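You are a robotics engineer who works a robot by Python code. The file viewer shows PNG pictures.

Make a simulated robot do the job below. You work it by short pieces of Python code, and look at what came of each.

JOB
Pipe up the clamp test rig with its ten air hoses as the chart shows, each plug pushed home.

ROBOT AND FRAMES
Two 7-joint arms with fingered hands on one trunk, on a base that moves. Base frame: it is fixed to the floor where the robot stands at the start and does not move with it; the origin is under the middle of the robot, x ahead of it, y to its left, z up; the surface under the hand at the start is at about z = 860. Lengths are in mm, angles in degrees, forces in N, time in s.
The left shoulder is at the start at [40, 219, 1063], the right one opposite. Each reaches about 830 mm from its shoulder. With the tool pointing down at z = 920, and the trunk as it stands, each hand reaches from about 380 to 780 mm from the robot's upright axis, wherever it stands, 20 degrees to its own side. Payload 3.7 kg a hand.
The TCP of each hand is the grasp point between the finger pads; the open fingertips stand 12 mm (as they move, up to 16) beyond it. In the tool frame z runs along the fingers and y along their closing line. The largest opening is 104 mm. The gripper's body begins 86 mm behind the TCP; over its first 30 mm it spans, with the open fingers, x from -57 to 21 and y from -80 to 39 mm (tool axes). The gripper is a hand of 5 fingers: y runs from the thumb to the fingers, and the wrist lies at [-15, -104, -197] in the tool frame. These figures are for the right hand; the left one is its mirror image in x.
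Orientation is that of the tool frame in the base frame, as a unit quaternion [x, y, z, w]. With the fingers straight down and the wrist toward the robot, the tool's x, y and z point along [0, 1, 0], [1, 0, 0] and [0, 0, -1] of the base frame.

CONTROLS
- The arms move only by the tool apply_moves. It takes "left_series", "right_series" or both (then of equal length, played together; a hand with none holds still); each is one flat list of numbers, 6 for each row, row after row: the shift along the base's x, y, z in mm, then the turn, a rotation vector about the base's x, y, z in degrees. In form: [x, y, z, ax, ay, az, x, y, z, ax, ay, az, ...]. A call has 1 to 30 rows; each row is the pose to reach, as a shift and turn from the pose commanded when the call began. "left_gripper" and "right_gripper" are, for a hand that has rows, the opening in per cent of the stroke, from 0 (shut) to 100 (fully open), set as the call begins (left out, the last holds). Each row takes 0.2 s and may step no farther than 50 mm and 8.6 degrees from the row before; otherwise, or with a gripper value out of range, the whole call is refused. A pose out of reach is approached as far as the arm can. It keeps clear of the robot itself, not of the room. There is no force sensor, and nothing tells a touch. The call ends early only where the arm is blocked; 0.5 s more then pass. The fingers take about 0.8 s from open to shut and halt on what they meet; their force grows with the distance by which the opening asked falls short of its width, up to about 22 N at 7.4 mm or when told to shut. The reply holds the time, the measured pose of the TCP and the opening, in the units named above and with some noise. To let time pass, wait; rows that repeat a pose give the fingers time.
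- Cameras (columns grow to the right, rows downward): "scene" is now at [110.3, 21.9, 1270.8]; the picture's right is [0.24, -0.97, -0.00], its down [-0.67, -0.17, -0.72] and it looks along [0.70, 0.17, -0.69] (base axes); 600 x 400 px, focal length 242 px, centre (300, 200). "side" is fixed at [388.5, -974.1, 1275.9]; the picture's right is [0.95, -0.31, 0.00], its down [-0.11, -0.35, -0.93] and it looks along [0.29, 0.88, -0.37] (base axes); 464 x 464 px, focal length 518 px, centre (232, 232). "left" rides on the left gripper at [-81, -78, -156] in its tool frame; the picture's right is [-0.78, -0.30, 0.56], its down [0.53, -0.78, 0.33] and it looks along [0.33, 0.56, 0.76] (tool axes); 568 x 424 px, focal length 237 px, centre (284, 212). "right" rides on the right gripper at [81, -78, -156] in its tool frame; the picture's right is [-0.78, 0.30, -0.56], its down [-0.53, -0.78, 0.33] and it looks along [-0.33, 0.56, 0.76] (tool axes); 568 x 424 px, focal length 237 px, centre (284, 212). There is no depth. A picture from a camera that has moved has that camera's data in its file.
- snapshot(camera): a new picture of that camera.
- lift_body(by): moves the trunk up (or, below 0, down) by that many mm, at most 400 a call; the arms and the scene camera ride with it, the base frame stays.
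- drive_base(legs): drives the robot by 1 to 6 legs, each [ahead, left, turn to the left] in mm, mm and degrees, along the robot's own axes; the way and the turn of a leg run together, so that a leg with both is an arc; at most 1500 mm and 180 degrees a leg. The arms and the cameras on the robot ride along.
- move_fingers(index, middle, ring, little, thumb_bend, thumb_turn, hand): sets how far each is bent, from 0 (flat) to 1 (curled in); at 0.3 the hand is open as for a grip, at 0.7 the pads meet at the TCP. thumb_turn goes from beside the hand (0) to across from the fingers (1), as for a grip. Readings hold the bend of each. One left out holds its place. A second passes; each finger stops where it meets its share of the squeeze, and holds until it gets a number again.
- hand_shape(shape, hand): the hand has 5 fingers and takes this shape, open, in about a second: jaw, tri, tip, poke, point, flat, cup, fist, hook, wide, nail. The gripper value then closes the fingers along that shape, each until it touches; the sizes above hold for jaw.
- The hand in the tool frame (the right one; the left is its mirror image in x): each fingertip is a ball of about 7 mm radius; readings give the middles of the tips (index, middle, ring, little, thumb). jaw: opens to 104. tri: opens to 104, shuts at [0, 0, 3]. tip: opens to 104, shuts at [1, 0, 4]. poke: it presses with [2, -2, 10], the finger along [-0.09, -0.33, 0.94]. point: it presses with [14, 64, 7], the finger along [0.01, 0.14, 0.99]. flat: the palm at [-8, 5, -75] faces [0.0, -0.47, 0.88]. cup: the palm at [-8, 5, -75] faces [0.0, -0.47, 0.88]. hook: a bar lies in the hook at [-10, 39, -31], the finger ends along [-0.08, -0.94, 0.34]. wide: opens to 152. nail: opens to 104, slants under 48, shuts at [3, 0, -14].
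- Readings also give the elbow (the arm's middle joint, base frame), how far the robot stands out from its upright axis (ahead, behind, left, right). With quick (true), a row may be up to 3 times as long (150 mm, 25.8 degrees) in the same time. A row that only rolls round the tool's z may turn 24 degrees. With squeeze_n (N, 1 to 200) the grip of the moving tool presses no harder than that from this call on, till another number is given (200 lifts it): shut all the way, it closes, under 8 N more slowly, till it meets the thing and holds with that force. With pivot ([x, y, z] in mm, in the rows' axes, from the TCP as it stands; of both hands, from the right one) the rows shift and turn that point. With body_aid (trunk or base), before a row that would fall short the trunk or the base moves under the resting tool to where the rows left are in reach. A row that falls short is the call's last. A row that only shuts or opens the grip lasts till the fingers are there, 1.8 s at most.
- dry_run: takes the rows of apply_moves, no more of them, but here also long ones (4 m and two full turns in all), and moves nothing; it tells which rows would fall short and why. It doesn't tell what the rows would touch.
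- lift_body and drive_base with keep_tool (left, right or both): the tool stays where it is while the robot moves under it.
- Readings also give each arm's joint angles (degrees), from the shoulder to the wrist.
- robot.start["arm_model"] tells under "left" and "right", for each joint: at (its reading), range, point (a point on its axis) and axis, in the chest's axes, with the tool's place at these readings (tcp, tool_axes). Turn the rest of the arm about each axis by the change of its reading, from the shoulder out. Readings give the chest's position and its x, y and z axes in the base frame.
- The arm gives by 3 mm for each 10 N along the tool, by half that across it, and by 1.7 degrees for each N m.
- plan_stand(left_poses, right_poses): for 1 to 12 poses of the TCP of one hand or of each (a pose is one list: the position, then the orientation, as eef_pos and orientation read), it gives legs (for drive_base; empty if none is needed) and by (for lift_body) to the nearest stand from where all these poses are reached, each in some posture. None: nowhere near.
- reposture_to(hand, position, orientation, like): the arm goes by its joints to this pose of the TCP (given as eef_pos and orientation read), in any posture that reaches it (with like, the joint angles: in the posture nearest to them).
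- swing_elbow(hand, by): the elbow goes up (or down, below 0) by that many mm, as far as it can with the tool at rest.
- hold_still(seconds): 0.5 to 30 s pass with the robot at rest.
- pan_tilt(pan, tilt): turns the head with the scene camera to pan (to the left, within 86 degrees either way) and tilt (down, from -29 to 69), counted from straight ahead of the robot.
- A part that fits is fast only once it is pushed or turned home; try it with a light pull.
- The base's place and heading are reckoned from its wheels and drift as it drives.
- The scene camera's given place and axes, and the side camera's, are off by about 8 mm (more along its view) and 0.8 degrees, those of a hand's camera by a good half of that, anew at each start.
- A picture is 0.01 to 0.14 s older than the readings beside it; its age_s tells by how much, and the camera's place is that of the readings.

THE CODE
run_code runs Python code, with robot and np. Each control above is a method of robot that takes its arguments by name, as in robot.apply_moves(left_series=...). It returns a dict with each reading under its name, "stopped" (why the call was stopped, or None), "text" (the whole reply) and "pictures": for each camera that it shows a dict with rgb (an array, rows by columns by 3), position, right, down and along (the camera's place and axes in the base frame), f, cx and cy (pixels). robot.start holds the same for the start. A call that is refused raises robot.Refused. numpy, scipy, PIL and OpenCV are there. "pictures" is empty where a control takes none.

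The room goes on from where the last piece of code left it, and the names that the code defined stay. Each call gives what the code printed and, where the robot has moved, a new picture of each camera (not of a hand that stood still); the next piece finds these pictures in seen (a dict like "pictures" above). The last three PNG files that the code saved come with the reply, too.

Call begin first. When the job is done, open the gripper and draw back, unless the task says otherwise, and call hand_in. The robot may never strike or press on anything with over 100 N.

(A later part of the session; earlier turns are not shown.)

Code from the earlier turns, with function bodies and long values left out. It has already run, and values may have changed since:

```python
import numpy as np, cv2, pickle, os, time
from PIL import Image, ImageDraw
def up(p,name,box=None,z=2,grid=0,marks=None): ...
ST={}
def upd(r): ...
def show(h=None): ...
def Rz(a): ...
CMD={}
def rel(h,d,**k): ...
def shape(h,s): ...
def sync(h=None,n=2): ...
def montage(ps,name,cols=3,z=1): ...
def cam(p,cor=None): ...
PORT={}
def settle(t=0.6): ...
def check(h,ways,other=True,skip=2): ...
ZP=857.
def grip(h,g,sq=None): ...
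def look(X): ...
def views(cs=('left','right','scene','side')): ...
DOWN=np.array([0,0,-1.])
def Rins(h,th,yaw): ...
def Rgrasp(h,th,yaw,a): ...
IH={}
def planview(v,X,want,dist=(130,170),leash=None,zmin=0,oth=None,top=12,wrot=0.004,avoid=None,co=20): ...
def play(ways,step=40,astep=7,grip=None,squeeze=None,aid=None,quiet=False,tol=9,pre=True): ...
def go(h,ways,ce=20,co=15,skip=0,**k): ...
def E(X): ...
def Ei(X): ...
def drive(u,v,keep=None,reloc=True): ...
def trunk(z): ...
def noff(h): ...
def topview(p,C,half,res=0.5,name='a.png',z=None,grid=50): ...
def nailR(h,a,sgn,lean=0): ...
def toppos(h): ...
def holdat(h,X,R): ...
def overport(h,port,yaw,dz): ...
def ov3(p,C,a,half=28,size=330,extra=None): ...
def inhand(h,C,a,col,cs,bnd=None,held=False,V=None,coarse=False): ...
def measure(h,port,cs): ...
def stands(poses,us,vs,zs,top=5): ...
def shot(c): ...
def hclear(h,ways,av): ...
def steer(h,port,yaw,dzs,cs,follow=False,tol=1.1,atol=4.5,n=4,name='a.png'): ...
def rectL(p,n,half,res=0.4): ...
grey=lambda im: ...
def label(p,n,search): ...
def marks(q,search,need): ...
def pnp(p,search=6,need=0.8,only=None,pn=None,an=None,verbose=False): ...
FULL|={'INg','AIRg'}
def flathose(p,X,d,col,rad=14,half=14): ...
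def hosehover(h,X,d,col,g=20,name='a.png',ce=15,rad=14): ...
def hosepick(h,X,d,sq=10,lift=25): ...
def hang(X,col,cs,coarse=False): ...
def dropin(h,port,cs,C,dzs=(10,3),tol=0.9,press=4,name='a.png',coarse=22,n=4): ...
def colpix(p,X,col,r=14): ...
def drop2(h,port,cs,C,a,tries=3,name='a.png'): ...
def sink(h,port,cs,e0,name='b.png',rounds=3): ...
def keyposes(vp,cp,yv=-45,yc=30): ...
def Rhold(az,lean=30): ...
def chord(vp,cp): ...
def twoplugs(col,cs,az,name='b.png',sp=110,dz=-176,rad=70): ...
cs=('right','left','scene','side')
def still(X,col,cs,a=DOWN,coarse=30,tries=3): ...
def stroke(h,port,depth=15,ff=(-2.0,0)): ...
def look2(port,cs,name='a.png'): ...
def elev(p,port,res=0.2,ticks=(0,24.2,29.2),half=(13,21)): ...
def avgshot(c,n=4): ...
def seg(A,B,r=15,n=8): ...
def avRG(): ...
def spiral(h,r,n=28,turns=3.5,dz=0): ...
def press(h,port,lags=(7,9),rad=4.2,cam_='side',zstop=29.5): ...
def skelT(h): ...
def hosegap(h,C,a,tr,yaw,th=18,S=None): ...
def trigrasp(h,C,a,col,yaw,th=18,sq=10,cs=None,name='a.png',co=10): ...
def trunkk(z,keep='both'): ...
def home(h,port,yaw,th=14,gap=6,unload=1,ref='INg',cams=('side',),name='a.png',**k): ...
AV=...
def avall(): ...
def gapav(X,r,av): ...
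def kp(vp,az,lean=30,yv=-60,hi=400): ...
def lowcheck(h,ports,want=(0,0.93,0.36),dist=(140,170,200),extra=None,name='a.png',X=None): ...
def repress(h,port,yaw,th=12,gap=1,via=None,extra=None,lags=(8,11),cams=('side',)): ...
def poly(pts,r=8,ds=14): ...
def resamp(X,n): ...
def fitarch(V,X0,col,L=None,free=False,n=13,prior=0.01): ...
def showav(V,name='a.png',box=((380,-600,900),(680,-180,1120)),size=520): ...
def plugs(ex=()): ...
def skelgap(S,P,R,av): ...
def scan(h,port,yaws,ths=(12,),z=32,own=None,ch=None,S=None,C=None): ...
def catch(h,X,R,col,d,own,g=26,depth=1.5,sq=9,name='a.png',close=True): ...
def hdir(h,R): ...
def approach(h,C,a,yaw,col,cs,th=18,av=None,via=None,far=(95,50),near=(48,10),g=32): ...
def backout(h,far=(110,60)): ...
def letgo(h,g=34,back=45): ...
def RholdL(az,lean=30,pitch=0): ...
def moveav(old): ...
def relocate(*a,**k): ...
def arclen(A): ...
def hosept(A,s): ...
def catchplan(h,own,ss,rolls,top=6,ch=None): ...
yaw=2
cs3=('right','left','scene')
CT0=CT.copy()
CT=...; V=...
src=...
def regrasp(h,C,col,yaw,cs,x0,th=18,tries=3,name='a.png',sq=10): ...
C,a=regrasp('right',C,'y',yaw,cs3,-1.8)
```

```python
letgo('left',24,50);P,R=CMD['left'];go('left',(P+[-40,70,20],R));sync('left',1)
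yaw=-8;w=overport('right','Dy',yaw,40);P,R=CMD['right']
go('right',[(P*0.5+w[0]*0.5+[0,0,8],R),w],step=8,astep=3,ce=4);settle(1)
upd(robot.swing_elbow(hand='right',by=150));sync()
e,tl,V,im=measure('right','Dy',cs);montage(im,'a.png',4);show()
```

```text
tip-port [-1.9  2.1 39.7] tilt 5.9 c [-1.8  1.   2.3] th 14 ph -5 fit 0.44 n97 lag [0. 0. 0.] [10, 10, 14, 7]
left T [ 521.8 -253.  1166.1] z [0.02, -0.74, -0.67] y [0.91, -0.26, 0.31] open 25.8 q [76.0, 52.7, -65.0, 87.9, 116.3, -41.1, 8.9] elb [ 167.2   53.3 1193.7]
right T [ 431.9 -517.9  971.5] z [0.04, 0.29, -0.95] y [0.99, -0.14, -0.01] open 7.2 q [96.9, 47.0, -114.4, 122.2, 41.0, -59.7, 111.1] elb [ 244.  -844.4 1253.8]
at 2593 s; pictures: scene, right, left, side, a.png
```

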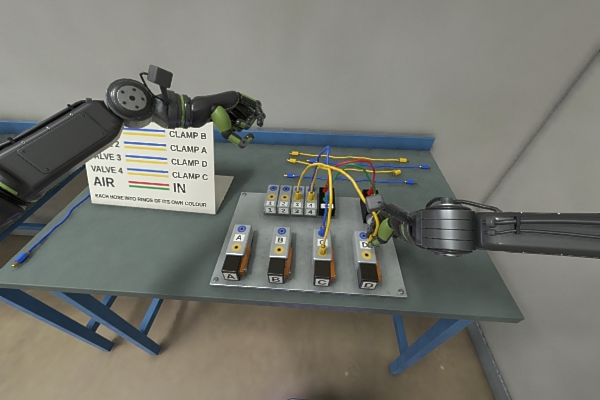

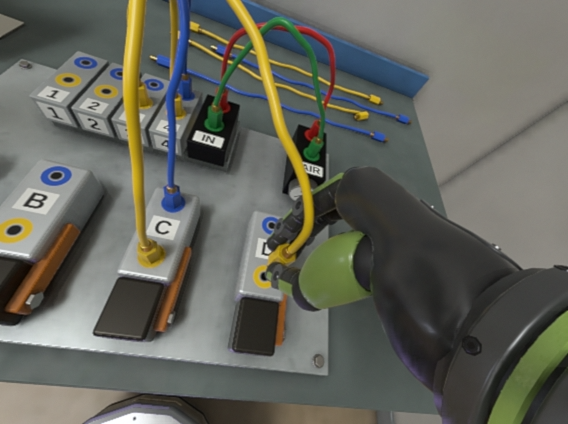

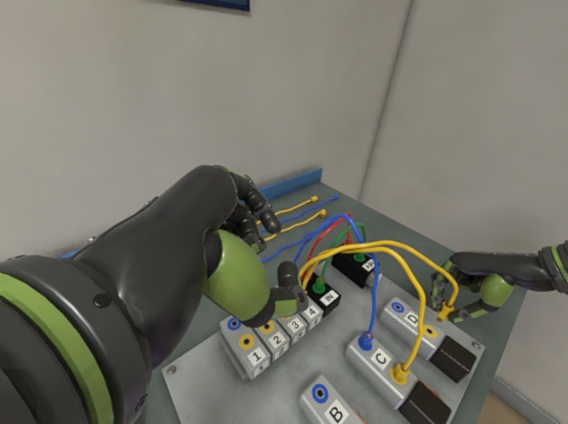

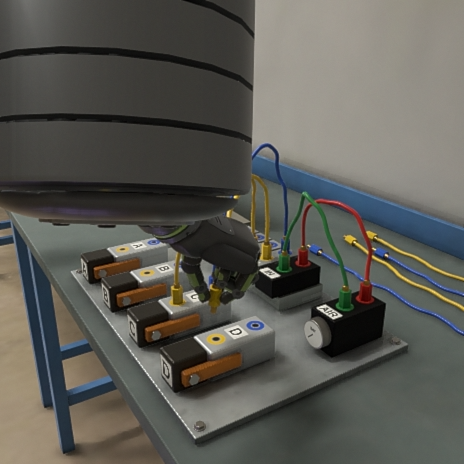

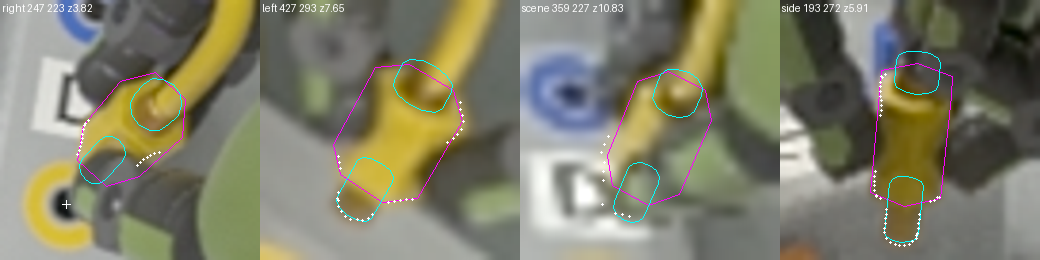

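```python
AV['3y']=fitarch(V,np.array([PORT['3y']+[0,0,30],PORT['3y']+[-25,-25,130],(520,-420,1095),(455,-500,1060),PORT['Dy']+[0,0,80]]),'y',L=400)
grip('left',0)
w=planview('left',PORT['Dy']+[0,0,25],[-0.72,0.6,0.35],dist=(150,180,220),avoid=avall()+[0,0,0,14])
via=(np.array([400,-260,1130.]),w[1]);print(hclear('left',[via,w],avall()));check('left',[via,w])
```

```text
y len 395 apex [ 533.5 -437.5 1079.1] cost 233
view left (30, -15, -45, (0.75, -0.4), 220) off 8 P [ 481.1 -367.1  963.5] {'env': np.float64(44.0), 'oth': np.float64(123.0), 'mg': np.float64(34.0), 'el': array([ 125.,  -24., 1016.])}
17.1
left ikerr 0.0 env (51.0, 'clamps', 5) other (115.5, (4, 17)) q [ 41.6  38.  -71.  110.2 -25.7 -35.3  64. ] elb [ 146.1  -10.  1044.2]
at 2595 s; pictures: scene, left, side
```

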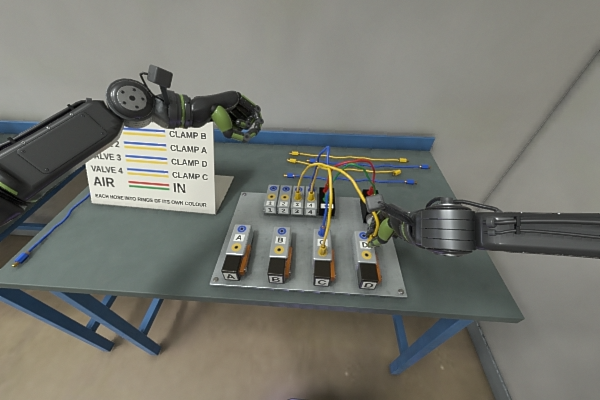

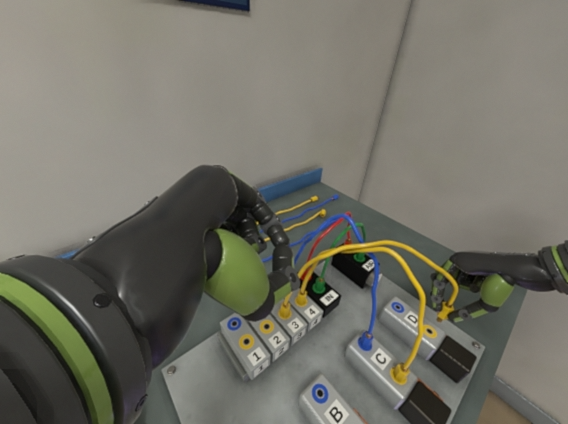

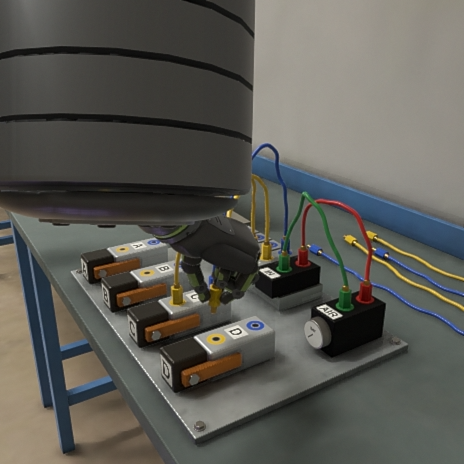

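```python
go('left',[via,w],ce=10);settle(1);sync()
for i in range(2): e,tl,V,im=measure('right','Dy',cs)
montage(im,'b.png',4)
e,V=steer('right','Dy',yaw,[18,9,3],cs)
```

```text
tip-port [-1.9  1.1 39.6] tilt 6.3 c [-2.6  0.3  2.2] th 13 ph -4 fit 0.40 n147 lag [0. 0. 0.] [6, 4, 7, 7]
tip-port [-1.9  1.  39.6] tilt 6.1 c [-2.6  0.3  2.2] th 13 ph -4 fit 0.37 n151 lag [0. 0. 0.] [6, 4, 6, 7]
tip-port [-1.9  1.1 39.6] tilt 6.1 c [-2.6  0.2  2.2] th 13 ph -4 fit 0.31 n149 lag [0. 0. 0.] [6, 4, 6, 7]
tip-port [-0.2  1.4 18.3] tilt 1.0 c [-1.5 -0.1  3.2] th 12 ph -4 fit 0.49 n128 lag [-0.7 -0.7  0.1] [4, 3, 7, 6]
tip-port [-0.6  0.7  8.7] tilt 0.7 c [-2.4 -0.4  2.1] th 12 ph -3 fit 0.45 n121 lag [-0.8  0.2 -0.5] [3, 3, 6, 6]
tip-port [-0.7 -0.1  2.9] tilt 5.7 c [-0.8 -0.1  2.8] th 7 ph -3 fit 0.44 n44 lag [-2.  -1.9 -0.6] [3, 2, 6, 4]
tip-port [-0.1  0.7  3.7] tilt 1.2 c [-1.5 -0.8  3.1] th 12 ph -5 fit 0.61 n89 lag [-1.  -1.5  1. ] [4, 3, 6, 4]
=> e [0.3 1.  3.8] tilt 2.4
at 2606 s; pictures: scene, right, left, side, b.png, a.png
```

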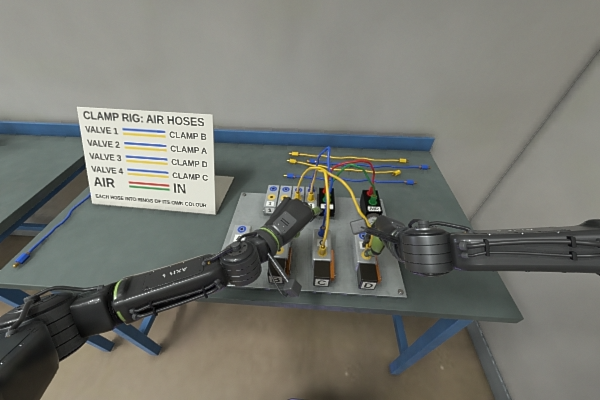

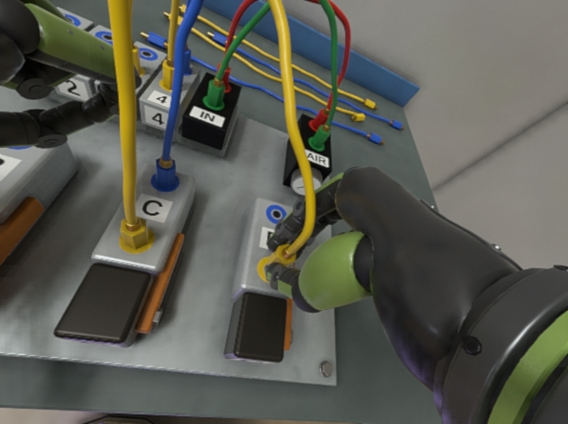

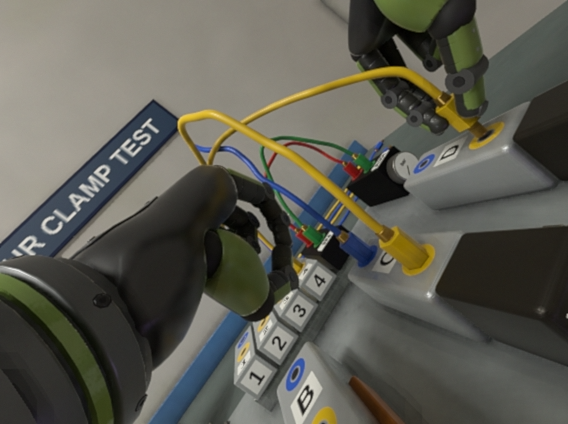

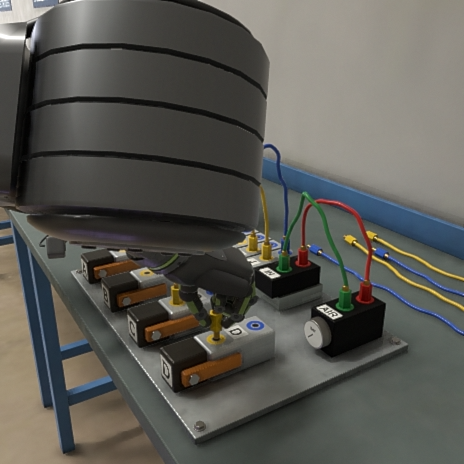

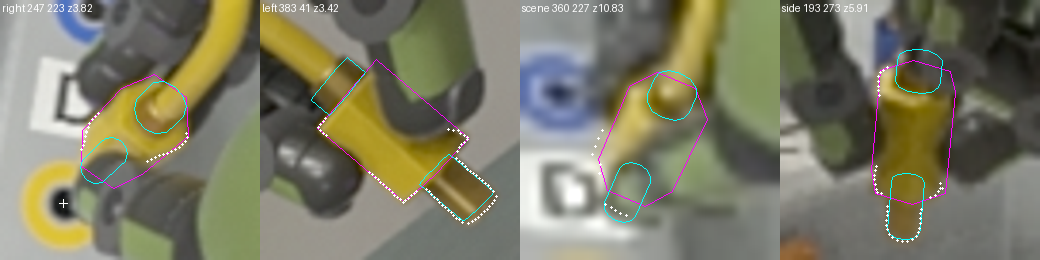

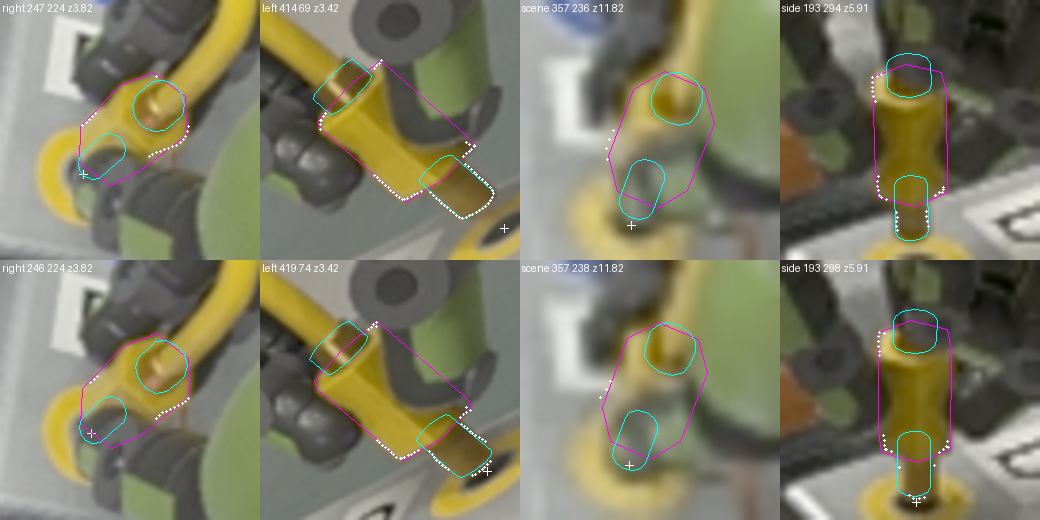

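```python
e=sink('right','Dy',cs,e)
if e[2]<-3.5 and np.linalg.norm(e[:2])<2.8:
    home('right','Dy',yaw,th=13,gap=12+e[2],cams=('left',),lags=(7,9,11),zstop=29.0,cam_='left')
    p=avgshot('left');montage([elev(p,k,0.1) for k in('Dy','Cy','Cb')],'c.png',3)
```

```text
[ 1.8  0.8 -3.8] lag 0.2 | [-0.4  0.4 -5.3] lag 2.2
tip-port [ 2.2 -1.4 -5.2] tilt 4.9 c [-3.   0.2  2.7] th 11 ph 1 fit 0.38 n58 lag [ 0.2 -0.2  2.2] [4, 3, 6, 4]
c[ 0.9 -0.2] z39.0 | p lag7 z37.3 r10.9 c[2.1 2.1] | w lag3 z31.2 r11.1 c[0.7 0.5] | p lag9 z31.4 r10.5 c[1.9 1.1] | w lag7 z28.3 r9.9 c[ 0.4 -1.4]
at 2646 s; pictures: scene, right, side, b.png, a.png, c.png
```

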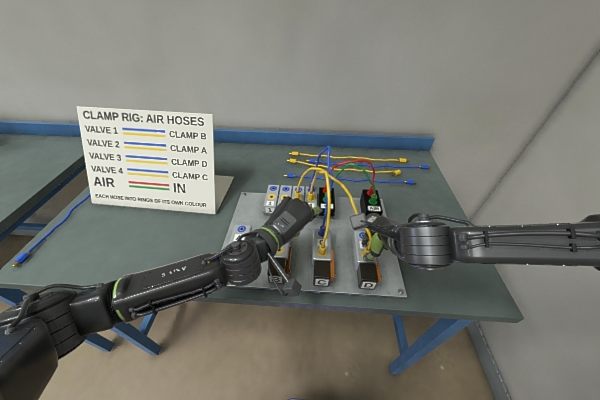

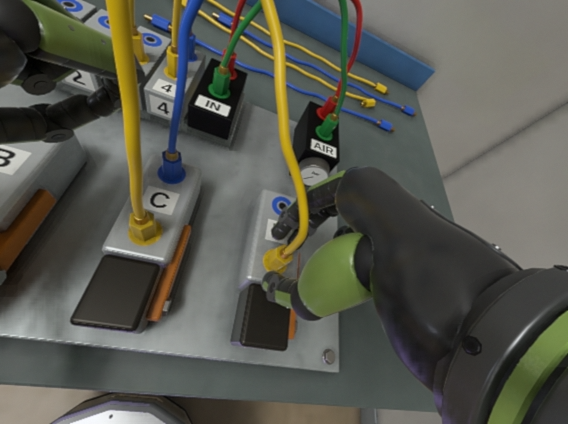

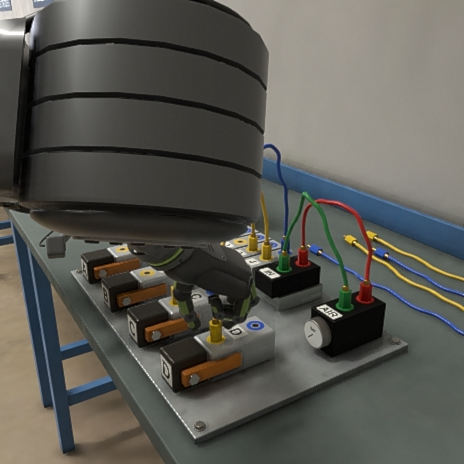

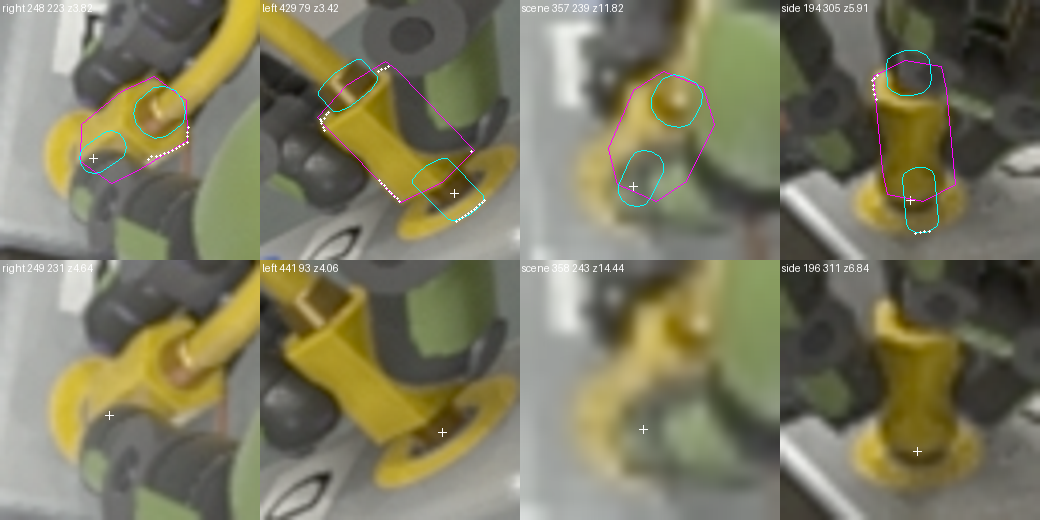

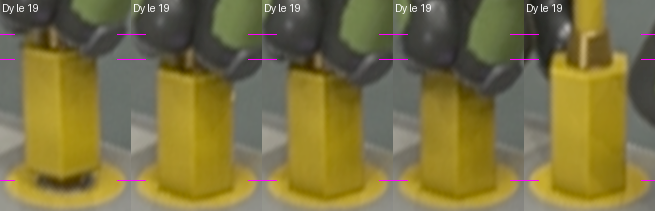

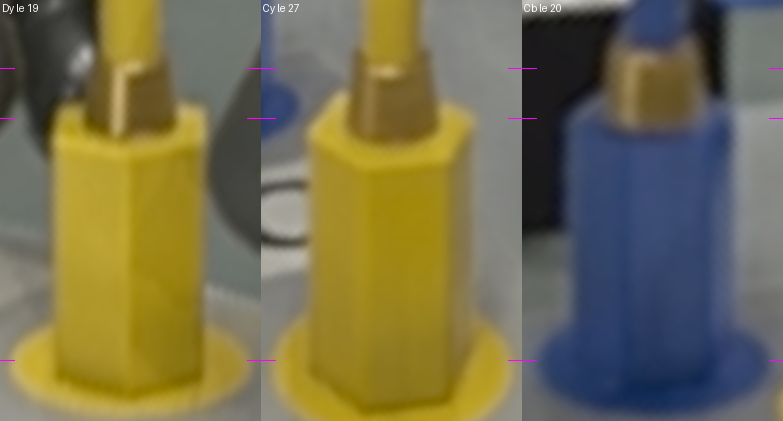

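```python
FULL.add('Dy');backout('right',(90,70));go('right',([470,-620,1180],Rins('right',15,5)))
VWD=(CMD['left'][0].copy(),CMD['left'][1].copy(),Ei(CMD['left'][0]))
P,R=CMD['left'];ws=[(P-R[:,2]*50+[0,20,20],R),via,(np.array([440,-200,1260.]),Rins('left',22,-35))];check('left',ws);print(hclear('left',ws,avall()))
go('left',ws,ce=10);shape('left','tri');grip('left',30);shape('right','nail');grip('right',20);sync();show()
V=views(cs)
AV['3y']=fitarch(V,np.array([PORT['3y']+[0,0,30],PORT['3y']+[-25,-25,120],(520,-425,1075),(455,-490,1030),PORT['Dy']+[0,0,30]]),'y',L=400)
AV['4y']=fitarch(V,AV['4y'],'y',L=402,prior=0.05);AV['4b']=fitarch(V,AV['4b'],'b',L=402,prior=0.05);showav(V,'b.png')
```

```text
left ikerr 0.0 env (73.5, 'clamps', 5) other (262.6, (4, 1)) q [102.1  49.6 -69.1  80.6 114.  -83.5   7.3] elb [ 178.1   40.9 1286.1]
24.3
left T [ 437.4 -201.  1261.1] z [-0.21, -0.3, -0.93] y [0.82, -0.57, -0.0] open 30.1 q [99.2, 49.8, -64.5, 82.5, 111.4, -85.1, 8.9] elb [ 178.3   40.8 1279. ]
right T [ 469.4 -620.1 1179.7] z [-0.03, 0.26, -0.97] y [1.0, 0.09, -0.0] open 21.5 q [124.8, 61.0, -108.8, 107.6, 91.7, -60.9, 51.7] elb [ 159.2 -898.5 1327.4]
y len 401 apex [ 527.  -401.4 1070.4] cost 246
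y len 394 apex [ 493.7 -399.  1098.8] cost 363
b len 397 apex [ 571.9 -398.9 1112.3] cost 481
at 2661 s; pictures: scene, right, left, side, b.png
```

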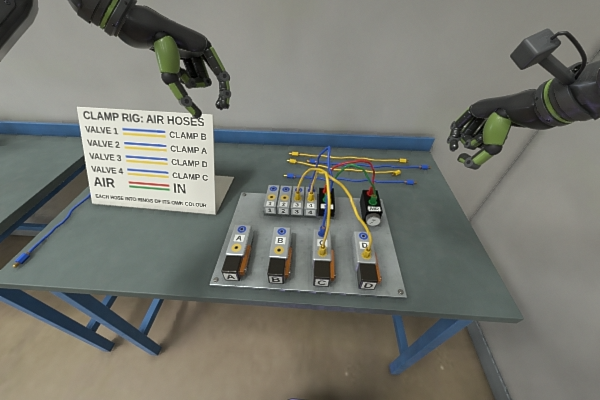

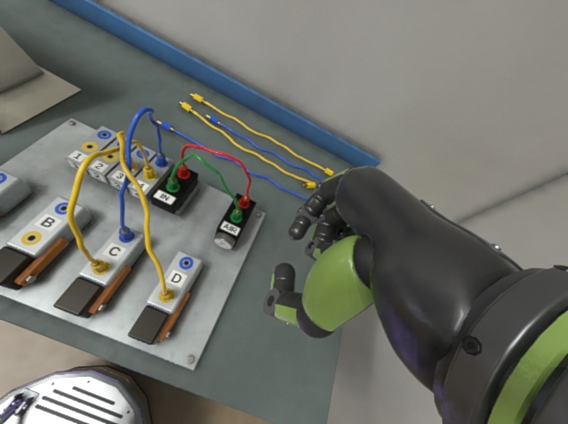

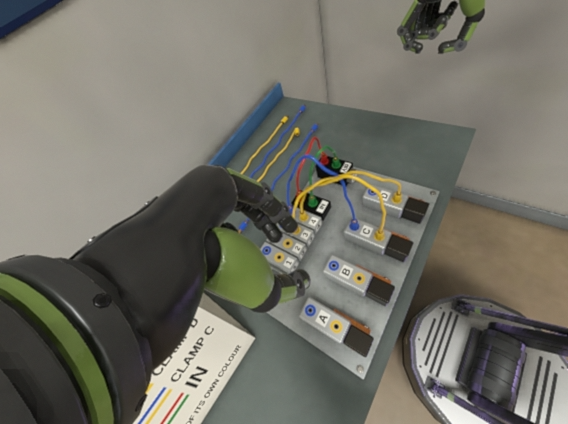

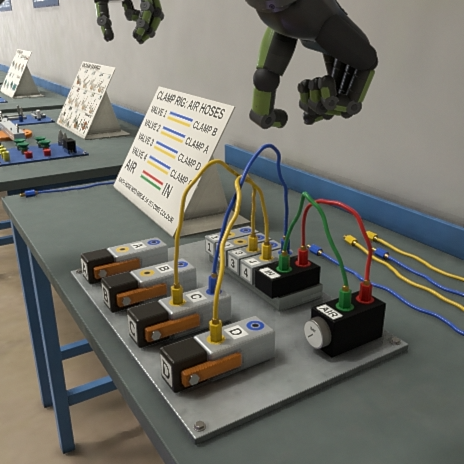

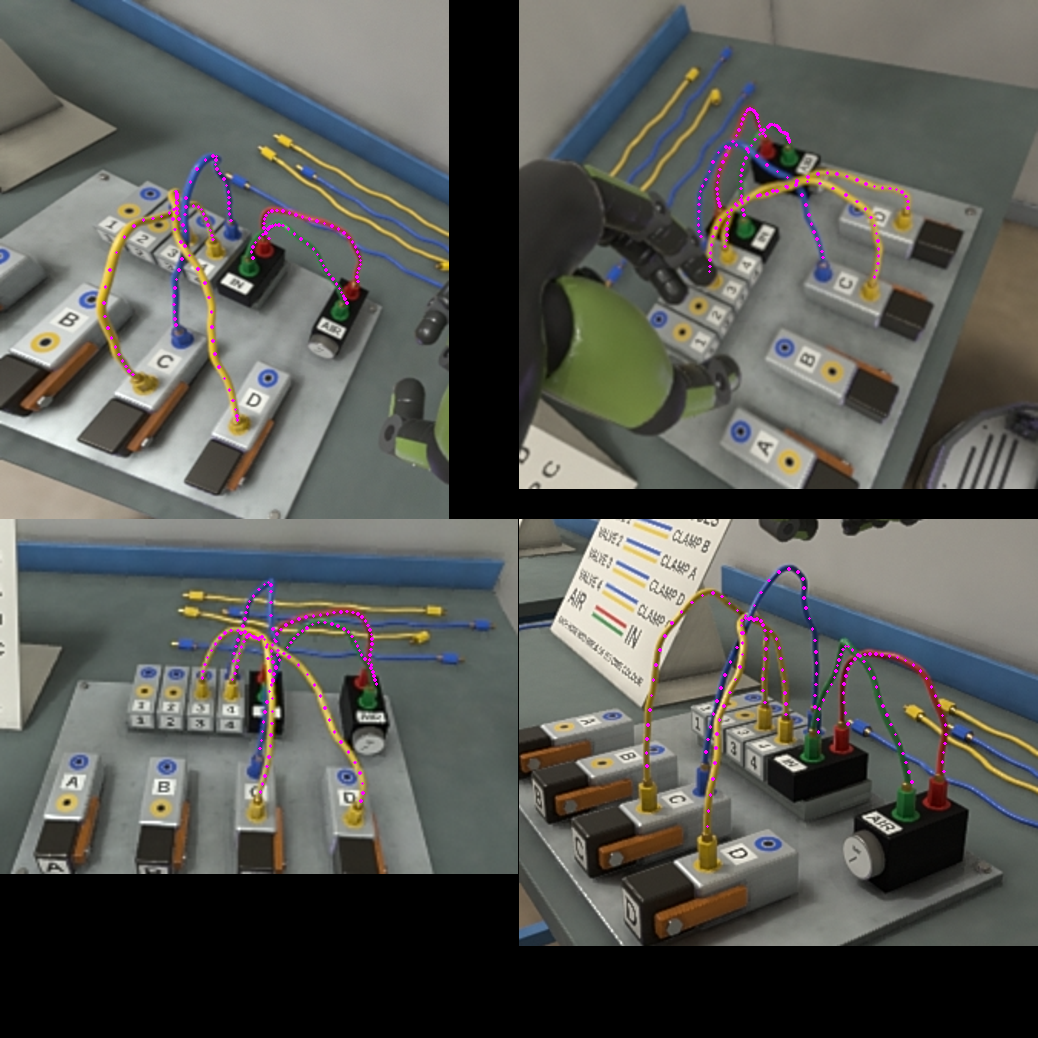

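```python
Rb=nailR('right',[-1,0,0],1)
o=stands([('right',E([495,365,ZP])-Rb@noff('right'),Rb),('right',E([470,365,1300])-Rb@noff('right'),Rb)],[-40,0,40],[250,330,410],[1260,1320],4)
go('right',([470,-560,1260],Rz(-30)@Rb));sync();show('right')
```

```text
(35, 40, 330, 1320, [39, 35])
(32, 40, 410, 1320, [44, 32])
(30, 0, 330, 1320, [30, 34])
(30, 0, 410, 1320, [36, 30])
right T [ 470.1 -561.  1262. ] z [0.0, 0.0, -1.0] y [0.5, 0.87, 0.0] open 21.5 q [120.7, 45.4, -94.0, 84.0, 119.6, -73.7, -15.1] elb [ 216.7 -837.3 1353.7]
at 2665 s; pictures: scene, right, side
```

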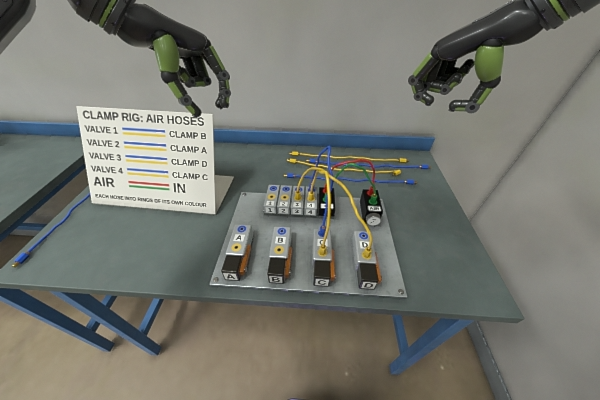

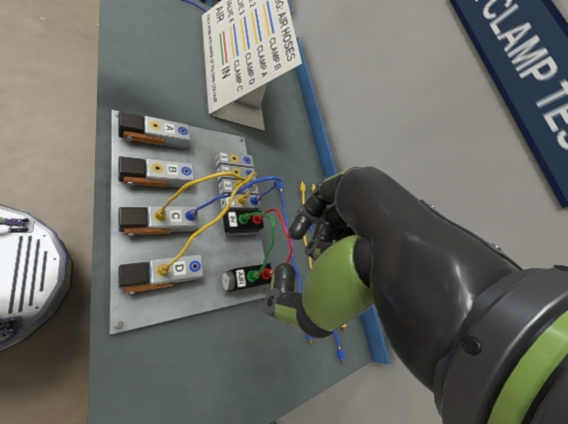

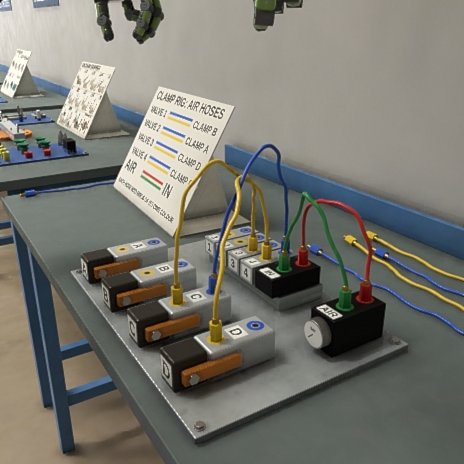

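```python
drive(20,350,reloc=False);look(E([520,330,860]));settle();show()
p=cam(shot('scene'));im=topview(p,[540,330],(200,270),0.6,None);d_=ImageDraw.Draw(im)
for X in([562,340,850],[562,-103,850],[295,405,850]):
    X=E(X);x,y=(330+200-X[1])/0.6,(540+270-X[0])/0.6;d_.ellipse([x-4,y-4,x+4,y+4],outline=(255,0,0))
im.save('a.png')
```

```text
left T [ 472.9  580.4 1261.3] z [-0.21, -0.3, -0.93] y [0.83, -0.56, -0.0] open 30.1 q [100.8, 50.1, -66.6, 82.4, 112.6, -84.4, 8.6] elb [ 208.5  817.8 1283.4]
right T [ 511.5  218.7 1261.3] z [0.0, 0.0, -1.0] y [0.49, 0.87, 0.0] open 21.5 q [120.7, 45.4, -94.0, 84.0, 119.6, -73.7, -15.1] elb [ 262.8  -62.7 1356. ]
at 2672 s; pictures: scene, right, left, side, a.png
```

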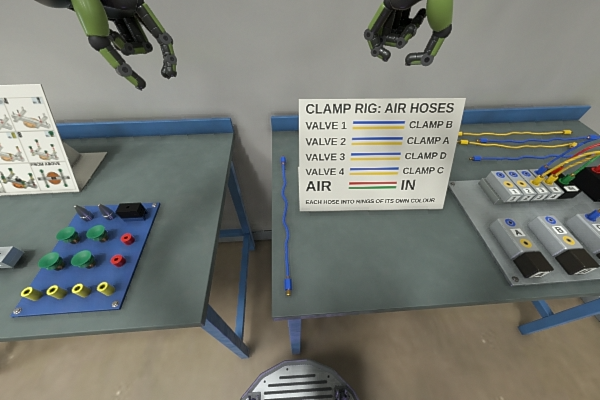

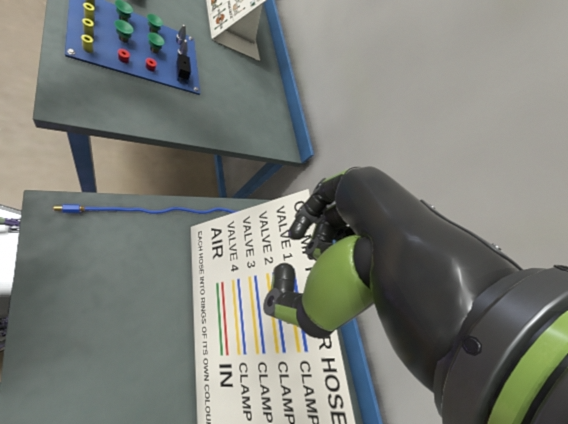

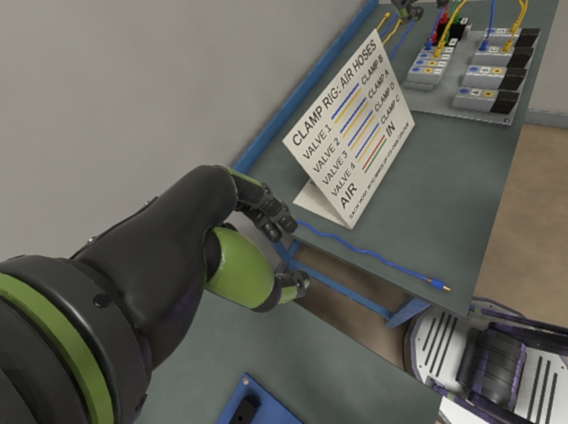

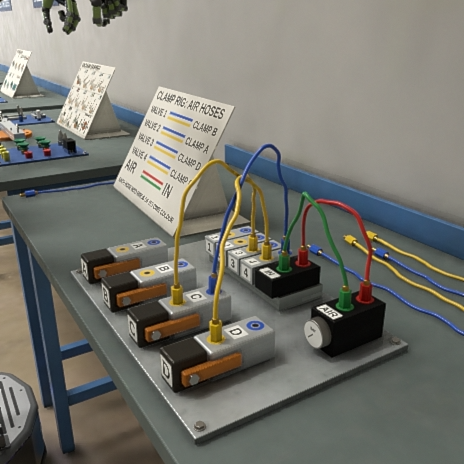

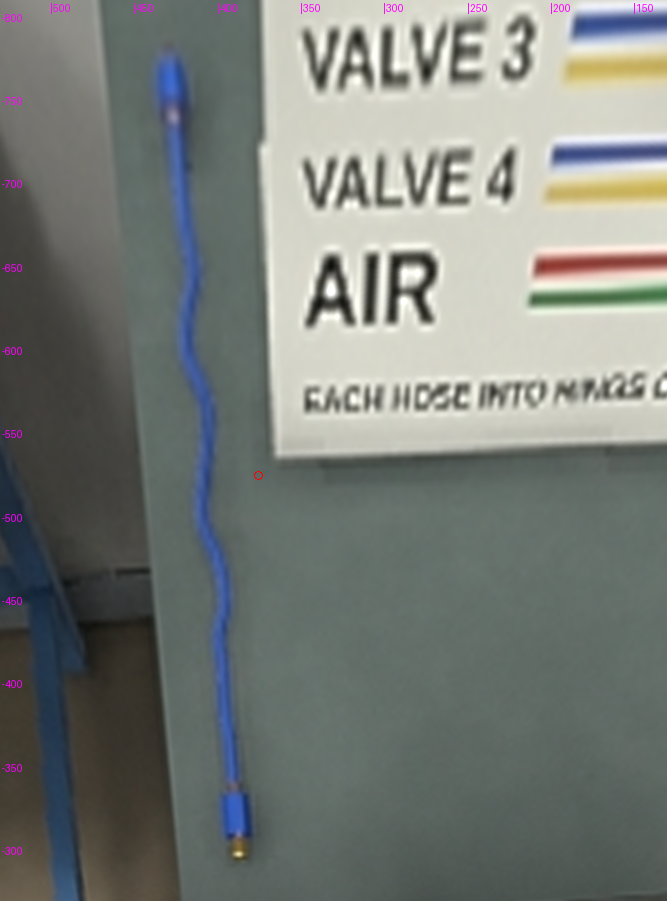

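```python
X=np.array([466.,397]);d0=[-1,-0.07,0];R=nailR('right',d0,1)
ws=[(np.array([450,390,1150.]),R),(np.array([470,397,980.]),R)];check('right',ws);go('right',ws)
X,d=hosehover('right',X,d0,'b',rad=18)
d=(d+np.array(d0))/2
hosepick('right',X,d,sq=9,lift=30)
rel('right',[0,0,60],step=10);settle()
p=shot('right');up(p,'b.png',(120,100,420,350),3)
```

```text
right ikerr 0.0 env (94.2, 'chart', 10) other (130.3, (11, 0)) q [ 89.2  24.8 -99.4  85.1 113.1 -49.3 -39.8] elb [ 349.7   42.2 1227.1]
hose [465.9 398.3 853. ] [-0.98, -0.17, 0.0] peak 96 n 57
down -4 [-2.1  0.5 -0.4]
open 0.0 [  5.7   5.9 -13.2] [  2.8  -9.6 -13.7] gap 15.5
at 2688 s; pictures: scene, right, side, a.png, b.png
```

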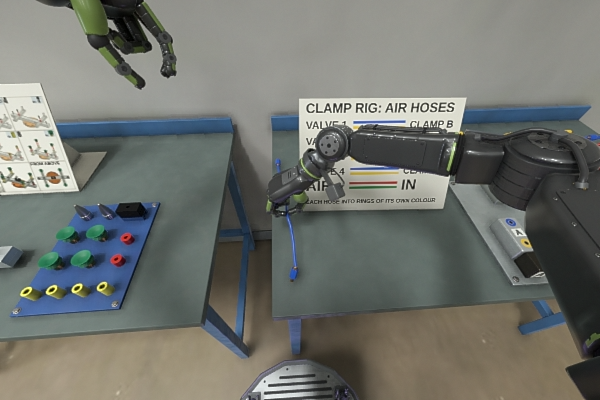

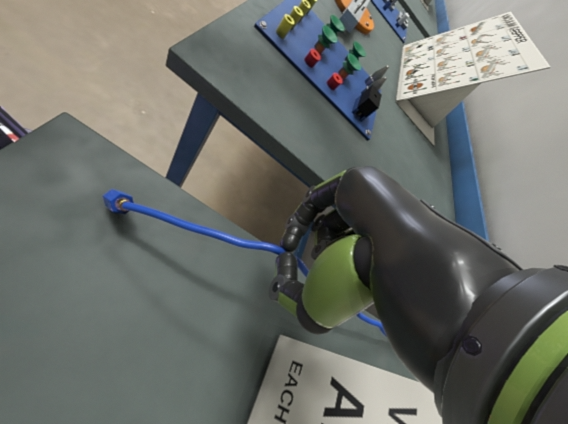

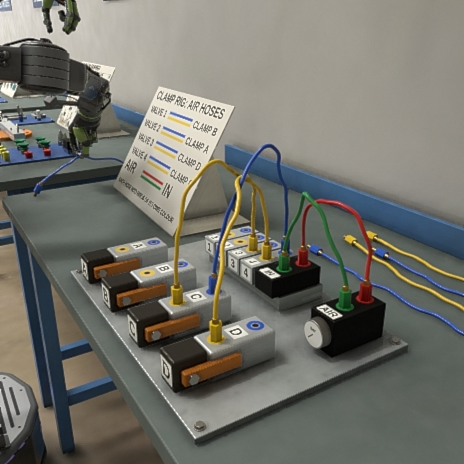

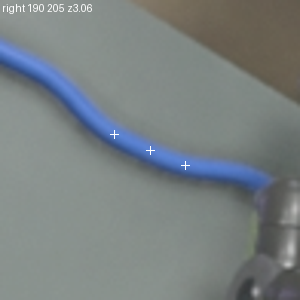

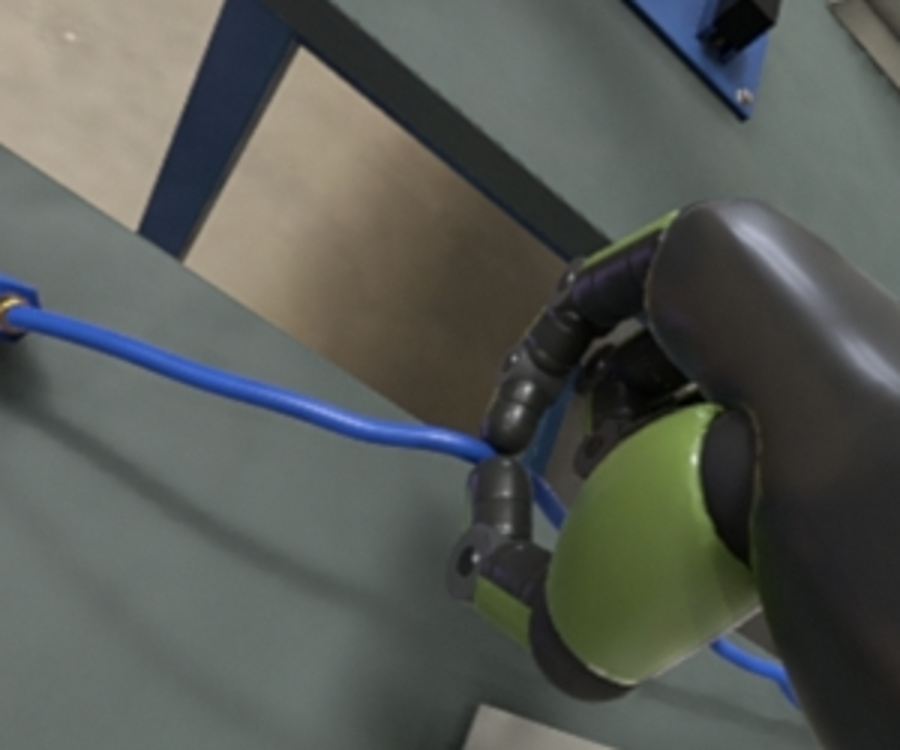

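```python
rel('left',[-20,60,20])
rel('right',[20,0,230],step=10);settle(0.5);rel('right',[-10,0,130],step=12);print(toppos('right'),ST['right_fingertips'][0],ST['right_fingertips'][4])
trunk(1370);Xp=toppos('right')
go('right',holdat('right',[Xp[0],Xp[1]-110,1425],CMD['right'][1]),step=15);settle(0.5)
drive(20,-440,reloc=False);drive(135,-450);show();print(toppos('right'))
go('left',(E([590,-200,1260]),Rins('left',18,-50)));sync()
port='3b';w=holdat('right',PORT[port]+[-45,-60,495],Rhold(40,33));check('right',[w])
```

```text
[ 472.2  397.9 1306.2] [4.6, 6.1, -13.1] [2.8, -9.6, -13.7]
rig at [-1.33, 62.39, 0.0, 5.02] marks 16 rms 0.04 base [ 132.9 -463.6    0. ]
left T [ 613.8 -156.5 1281. ] z [-0.21, -0.3, -0.93] y [0.82, -0.57, -0.0] open 30.1 q [102.8, 54.9, -64.5, 78.3, 115.2, -91.5, 3.0] elb [ 345.9   40.1 1286.1]
right T [ 632.6 -506.8 1411.5] z [0.0, -0.01, -1.0] y [-0.12, 0.99, -0.01] open 0.0 q [126.4, 15.8, -79.3, 37.5, 132.5, -108.5, -47.7] elb [ 453.  -709.  1420.4]
[ 629.1 -508.9 1424.9]
right ikerr 1.5 env (266.7, 'wall', 16) other (170.8, (0, 4)) q [ 115.8   -9.3  -64.2    7.8  151.7 -114.   -67.5] elb [ 473.5 -570.7 1376.3]
at 2726 s; pictures: scene, right, left, side
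```

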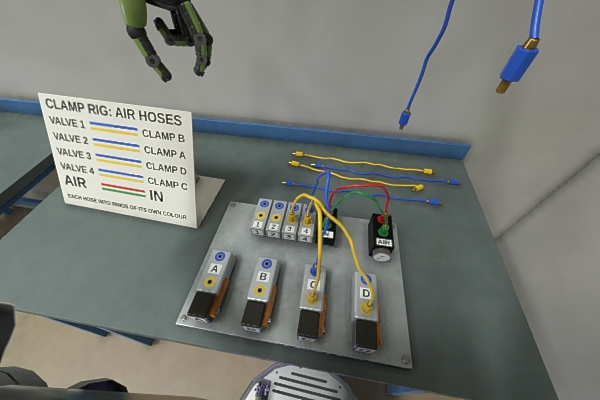

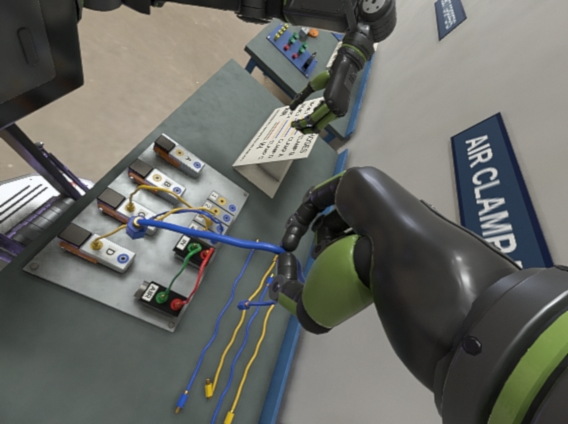

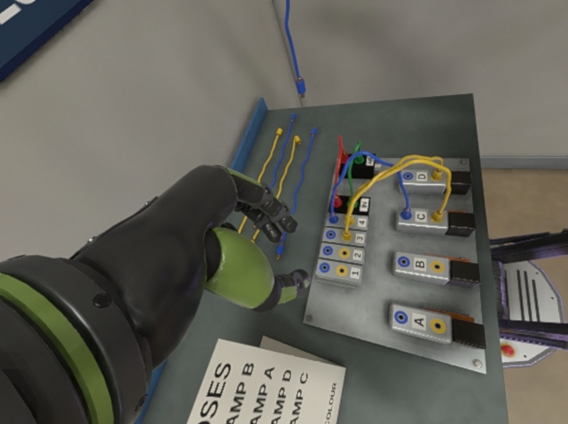

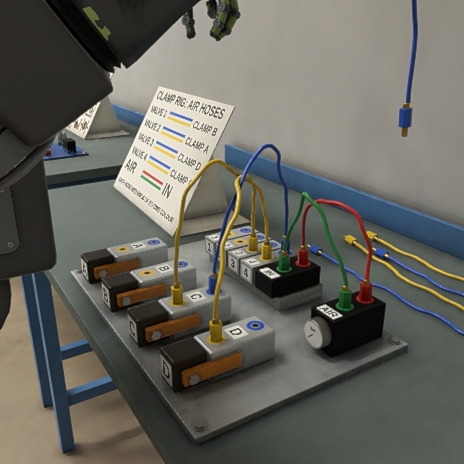

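```python
drive(165,-420);go('left',(E([600,-170,1260]),Rins('left',18,-45)));sync()
w=holdat('right',PORT[port]+[-45,-55,495],Rhold(42,33));check('right',[w]);go('right',w,step=20,astep=5);settle(2)
look(E([580,-400,1100]))
Xp=toppos('right');C,a,V=still(Xp+Rz(47)@[80,0,-266],'b',cs,DOWN,60);print(C-Xp)
montage([ov3(p,C,a,45,260) for p in V.values()],'a.png',4)
```

```text
rig at [-1.82, 62.49, 0.0, 5.06] marks 17 rms 0.07 base [ 160.9 -420.6    0. ]
right ikerr 0.0 env (261.5, 'wall', 16) other (199.7, (0, 4)) q [ 109.     9.9  -62.4   44.3  155.  -101.8  -57.1] elb [ 532.9 -622.7 1344.7]
plug [ 653.6 -280.1 1154.1] axis [0.13, 0.19, -0.97] fit 0.54 n144/159 ['right', 'left', 'scene', 'side']
[  64.1   72.3 -256.4]
at 2743 s; pictures: scene, right, left, side, a.png
```

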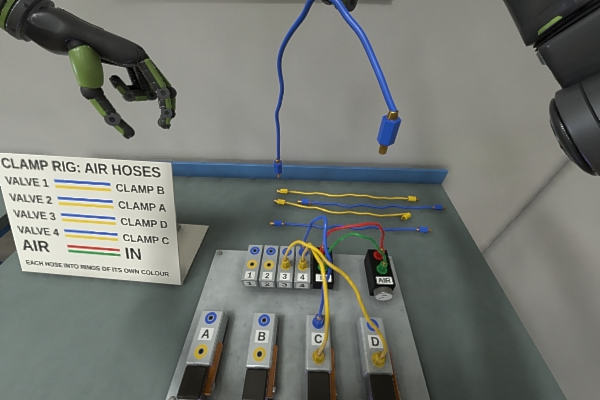

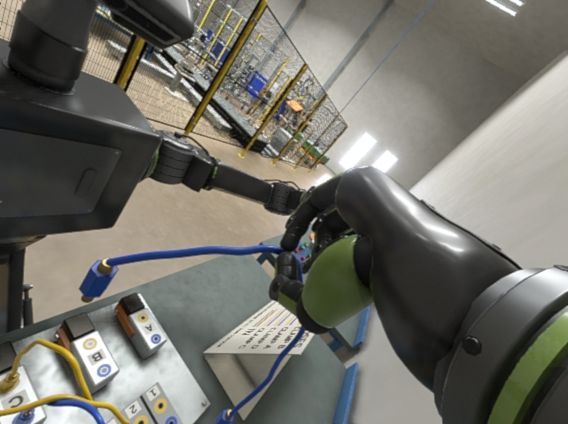

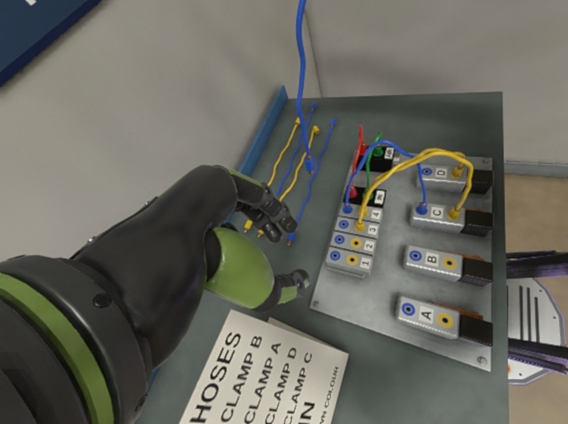

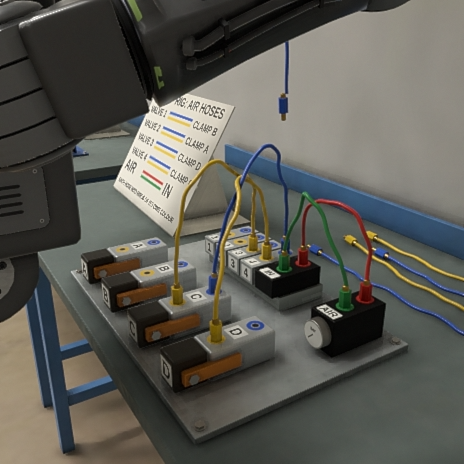

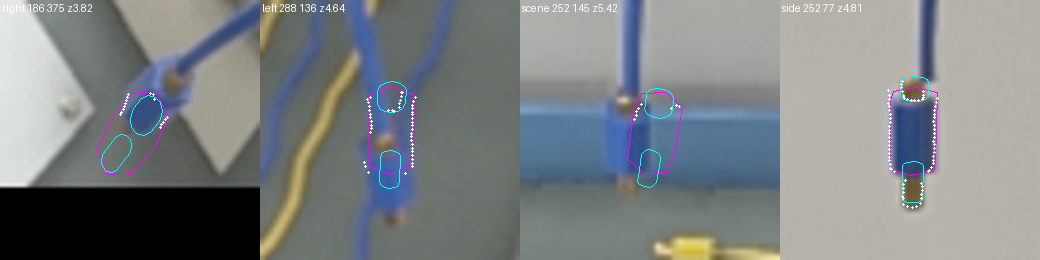

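```python
relp=np.array([68,84,-262.]);Xh=PORT[port]+[16,22,52]-relp
w=[holdat('right',Xh+[0,0,175],Rhold(42,33)),holdat('right',Xh,Rhold(42,33))]
print(hclear('right',w,avall()));go('right',w,step=14,astep=4);settle(1.5)
upd(robot.swing_elbow(hand='right',by=120));sync();look(E([580,-400,980]));settle(1)
C,a,V=still(PORT[port]+[16,22,52],'b',cs,DOWN,25)
Xp=toppos('right');AV['3b']=fitarch(V,np.array([C+[0,0,17],C*0.6+Xp*0.4+[8,8,0],Xp,Xp+Rz(48)@[-60,0,-15],Xp+Rz(48)@[-95,0,-75]]),'b',free=True,L=402);showav(V,box=((380,-600,900),(680,-180,1250)))
montage([ov3(p,C,a,45,260) for p in V.values()],'b.png',4)
scan('left',port,range(-75,-14,15),(18,),own='3b',C=C);scan('left',port,range(-75,-14,15),(14,),own='3b')
```

```text
89.2
plug [ 653.4 -279.5  972.8] axis [0.07, 0.06, -1.0] fit 0.35 n209/29 ['right', 'left', 'scene', 'side']
b len 392 apex [ 581.2 -359.8 1224.4] cost 97
18 -75 {'3b': (16, 16)} mg 39 env (62.3, 'chart')
18 -60 {'3b': (17, 17)} mg 49 env (66.7, 'chart')
18 -45 {'3b': (17, 17)} mg 49 env (71.2, 'valves')
18 -30 {'3b': (16, 16)} mg 40 env (71.2, 'valves')
18 -15 {'3b': (15, 15)} mg 33 env (71.2, 'valves')
14 -75 {'4b': (-4, -4), '3b': (-15, -15), 'plugs': (6, 6)} mg 46 env (45.6, 'valves')
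14 -60 {'4b': (1, 1), '3b': (-15, -15), 'plugs': (6, 6)} mg 51 env (45.6, 'valves')
14 -45 {'4b': (9, 9), '3y': (19, 19), '3b': (-13, -13), 'plugs': (9, 9)} mg 43 env (45.6, 'valves')
14 -30 {'4b': (14, 14), '3y': (13, 13), '3b': (-10, -10), 'plugs': (12, 12)} mg 36 env (45.8, 'valves')
14 -15 {'4b': (20, 20), '3y': (7, 7), '3b': (-6, -6), 'plugs': (6, 6)} mg 30 env (46.0, 'valves')
at 2757 s; pictures: scene, right, side, a.png, b.png
```

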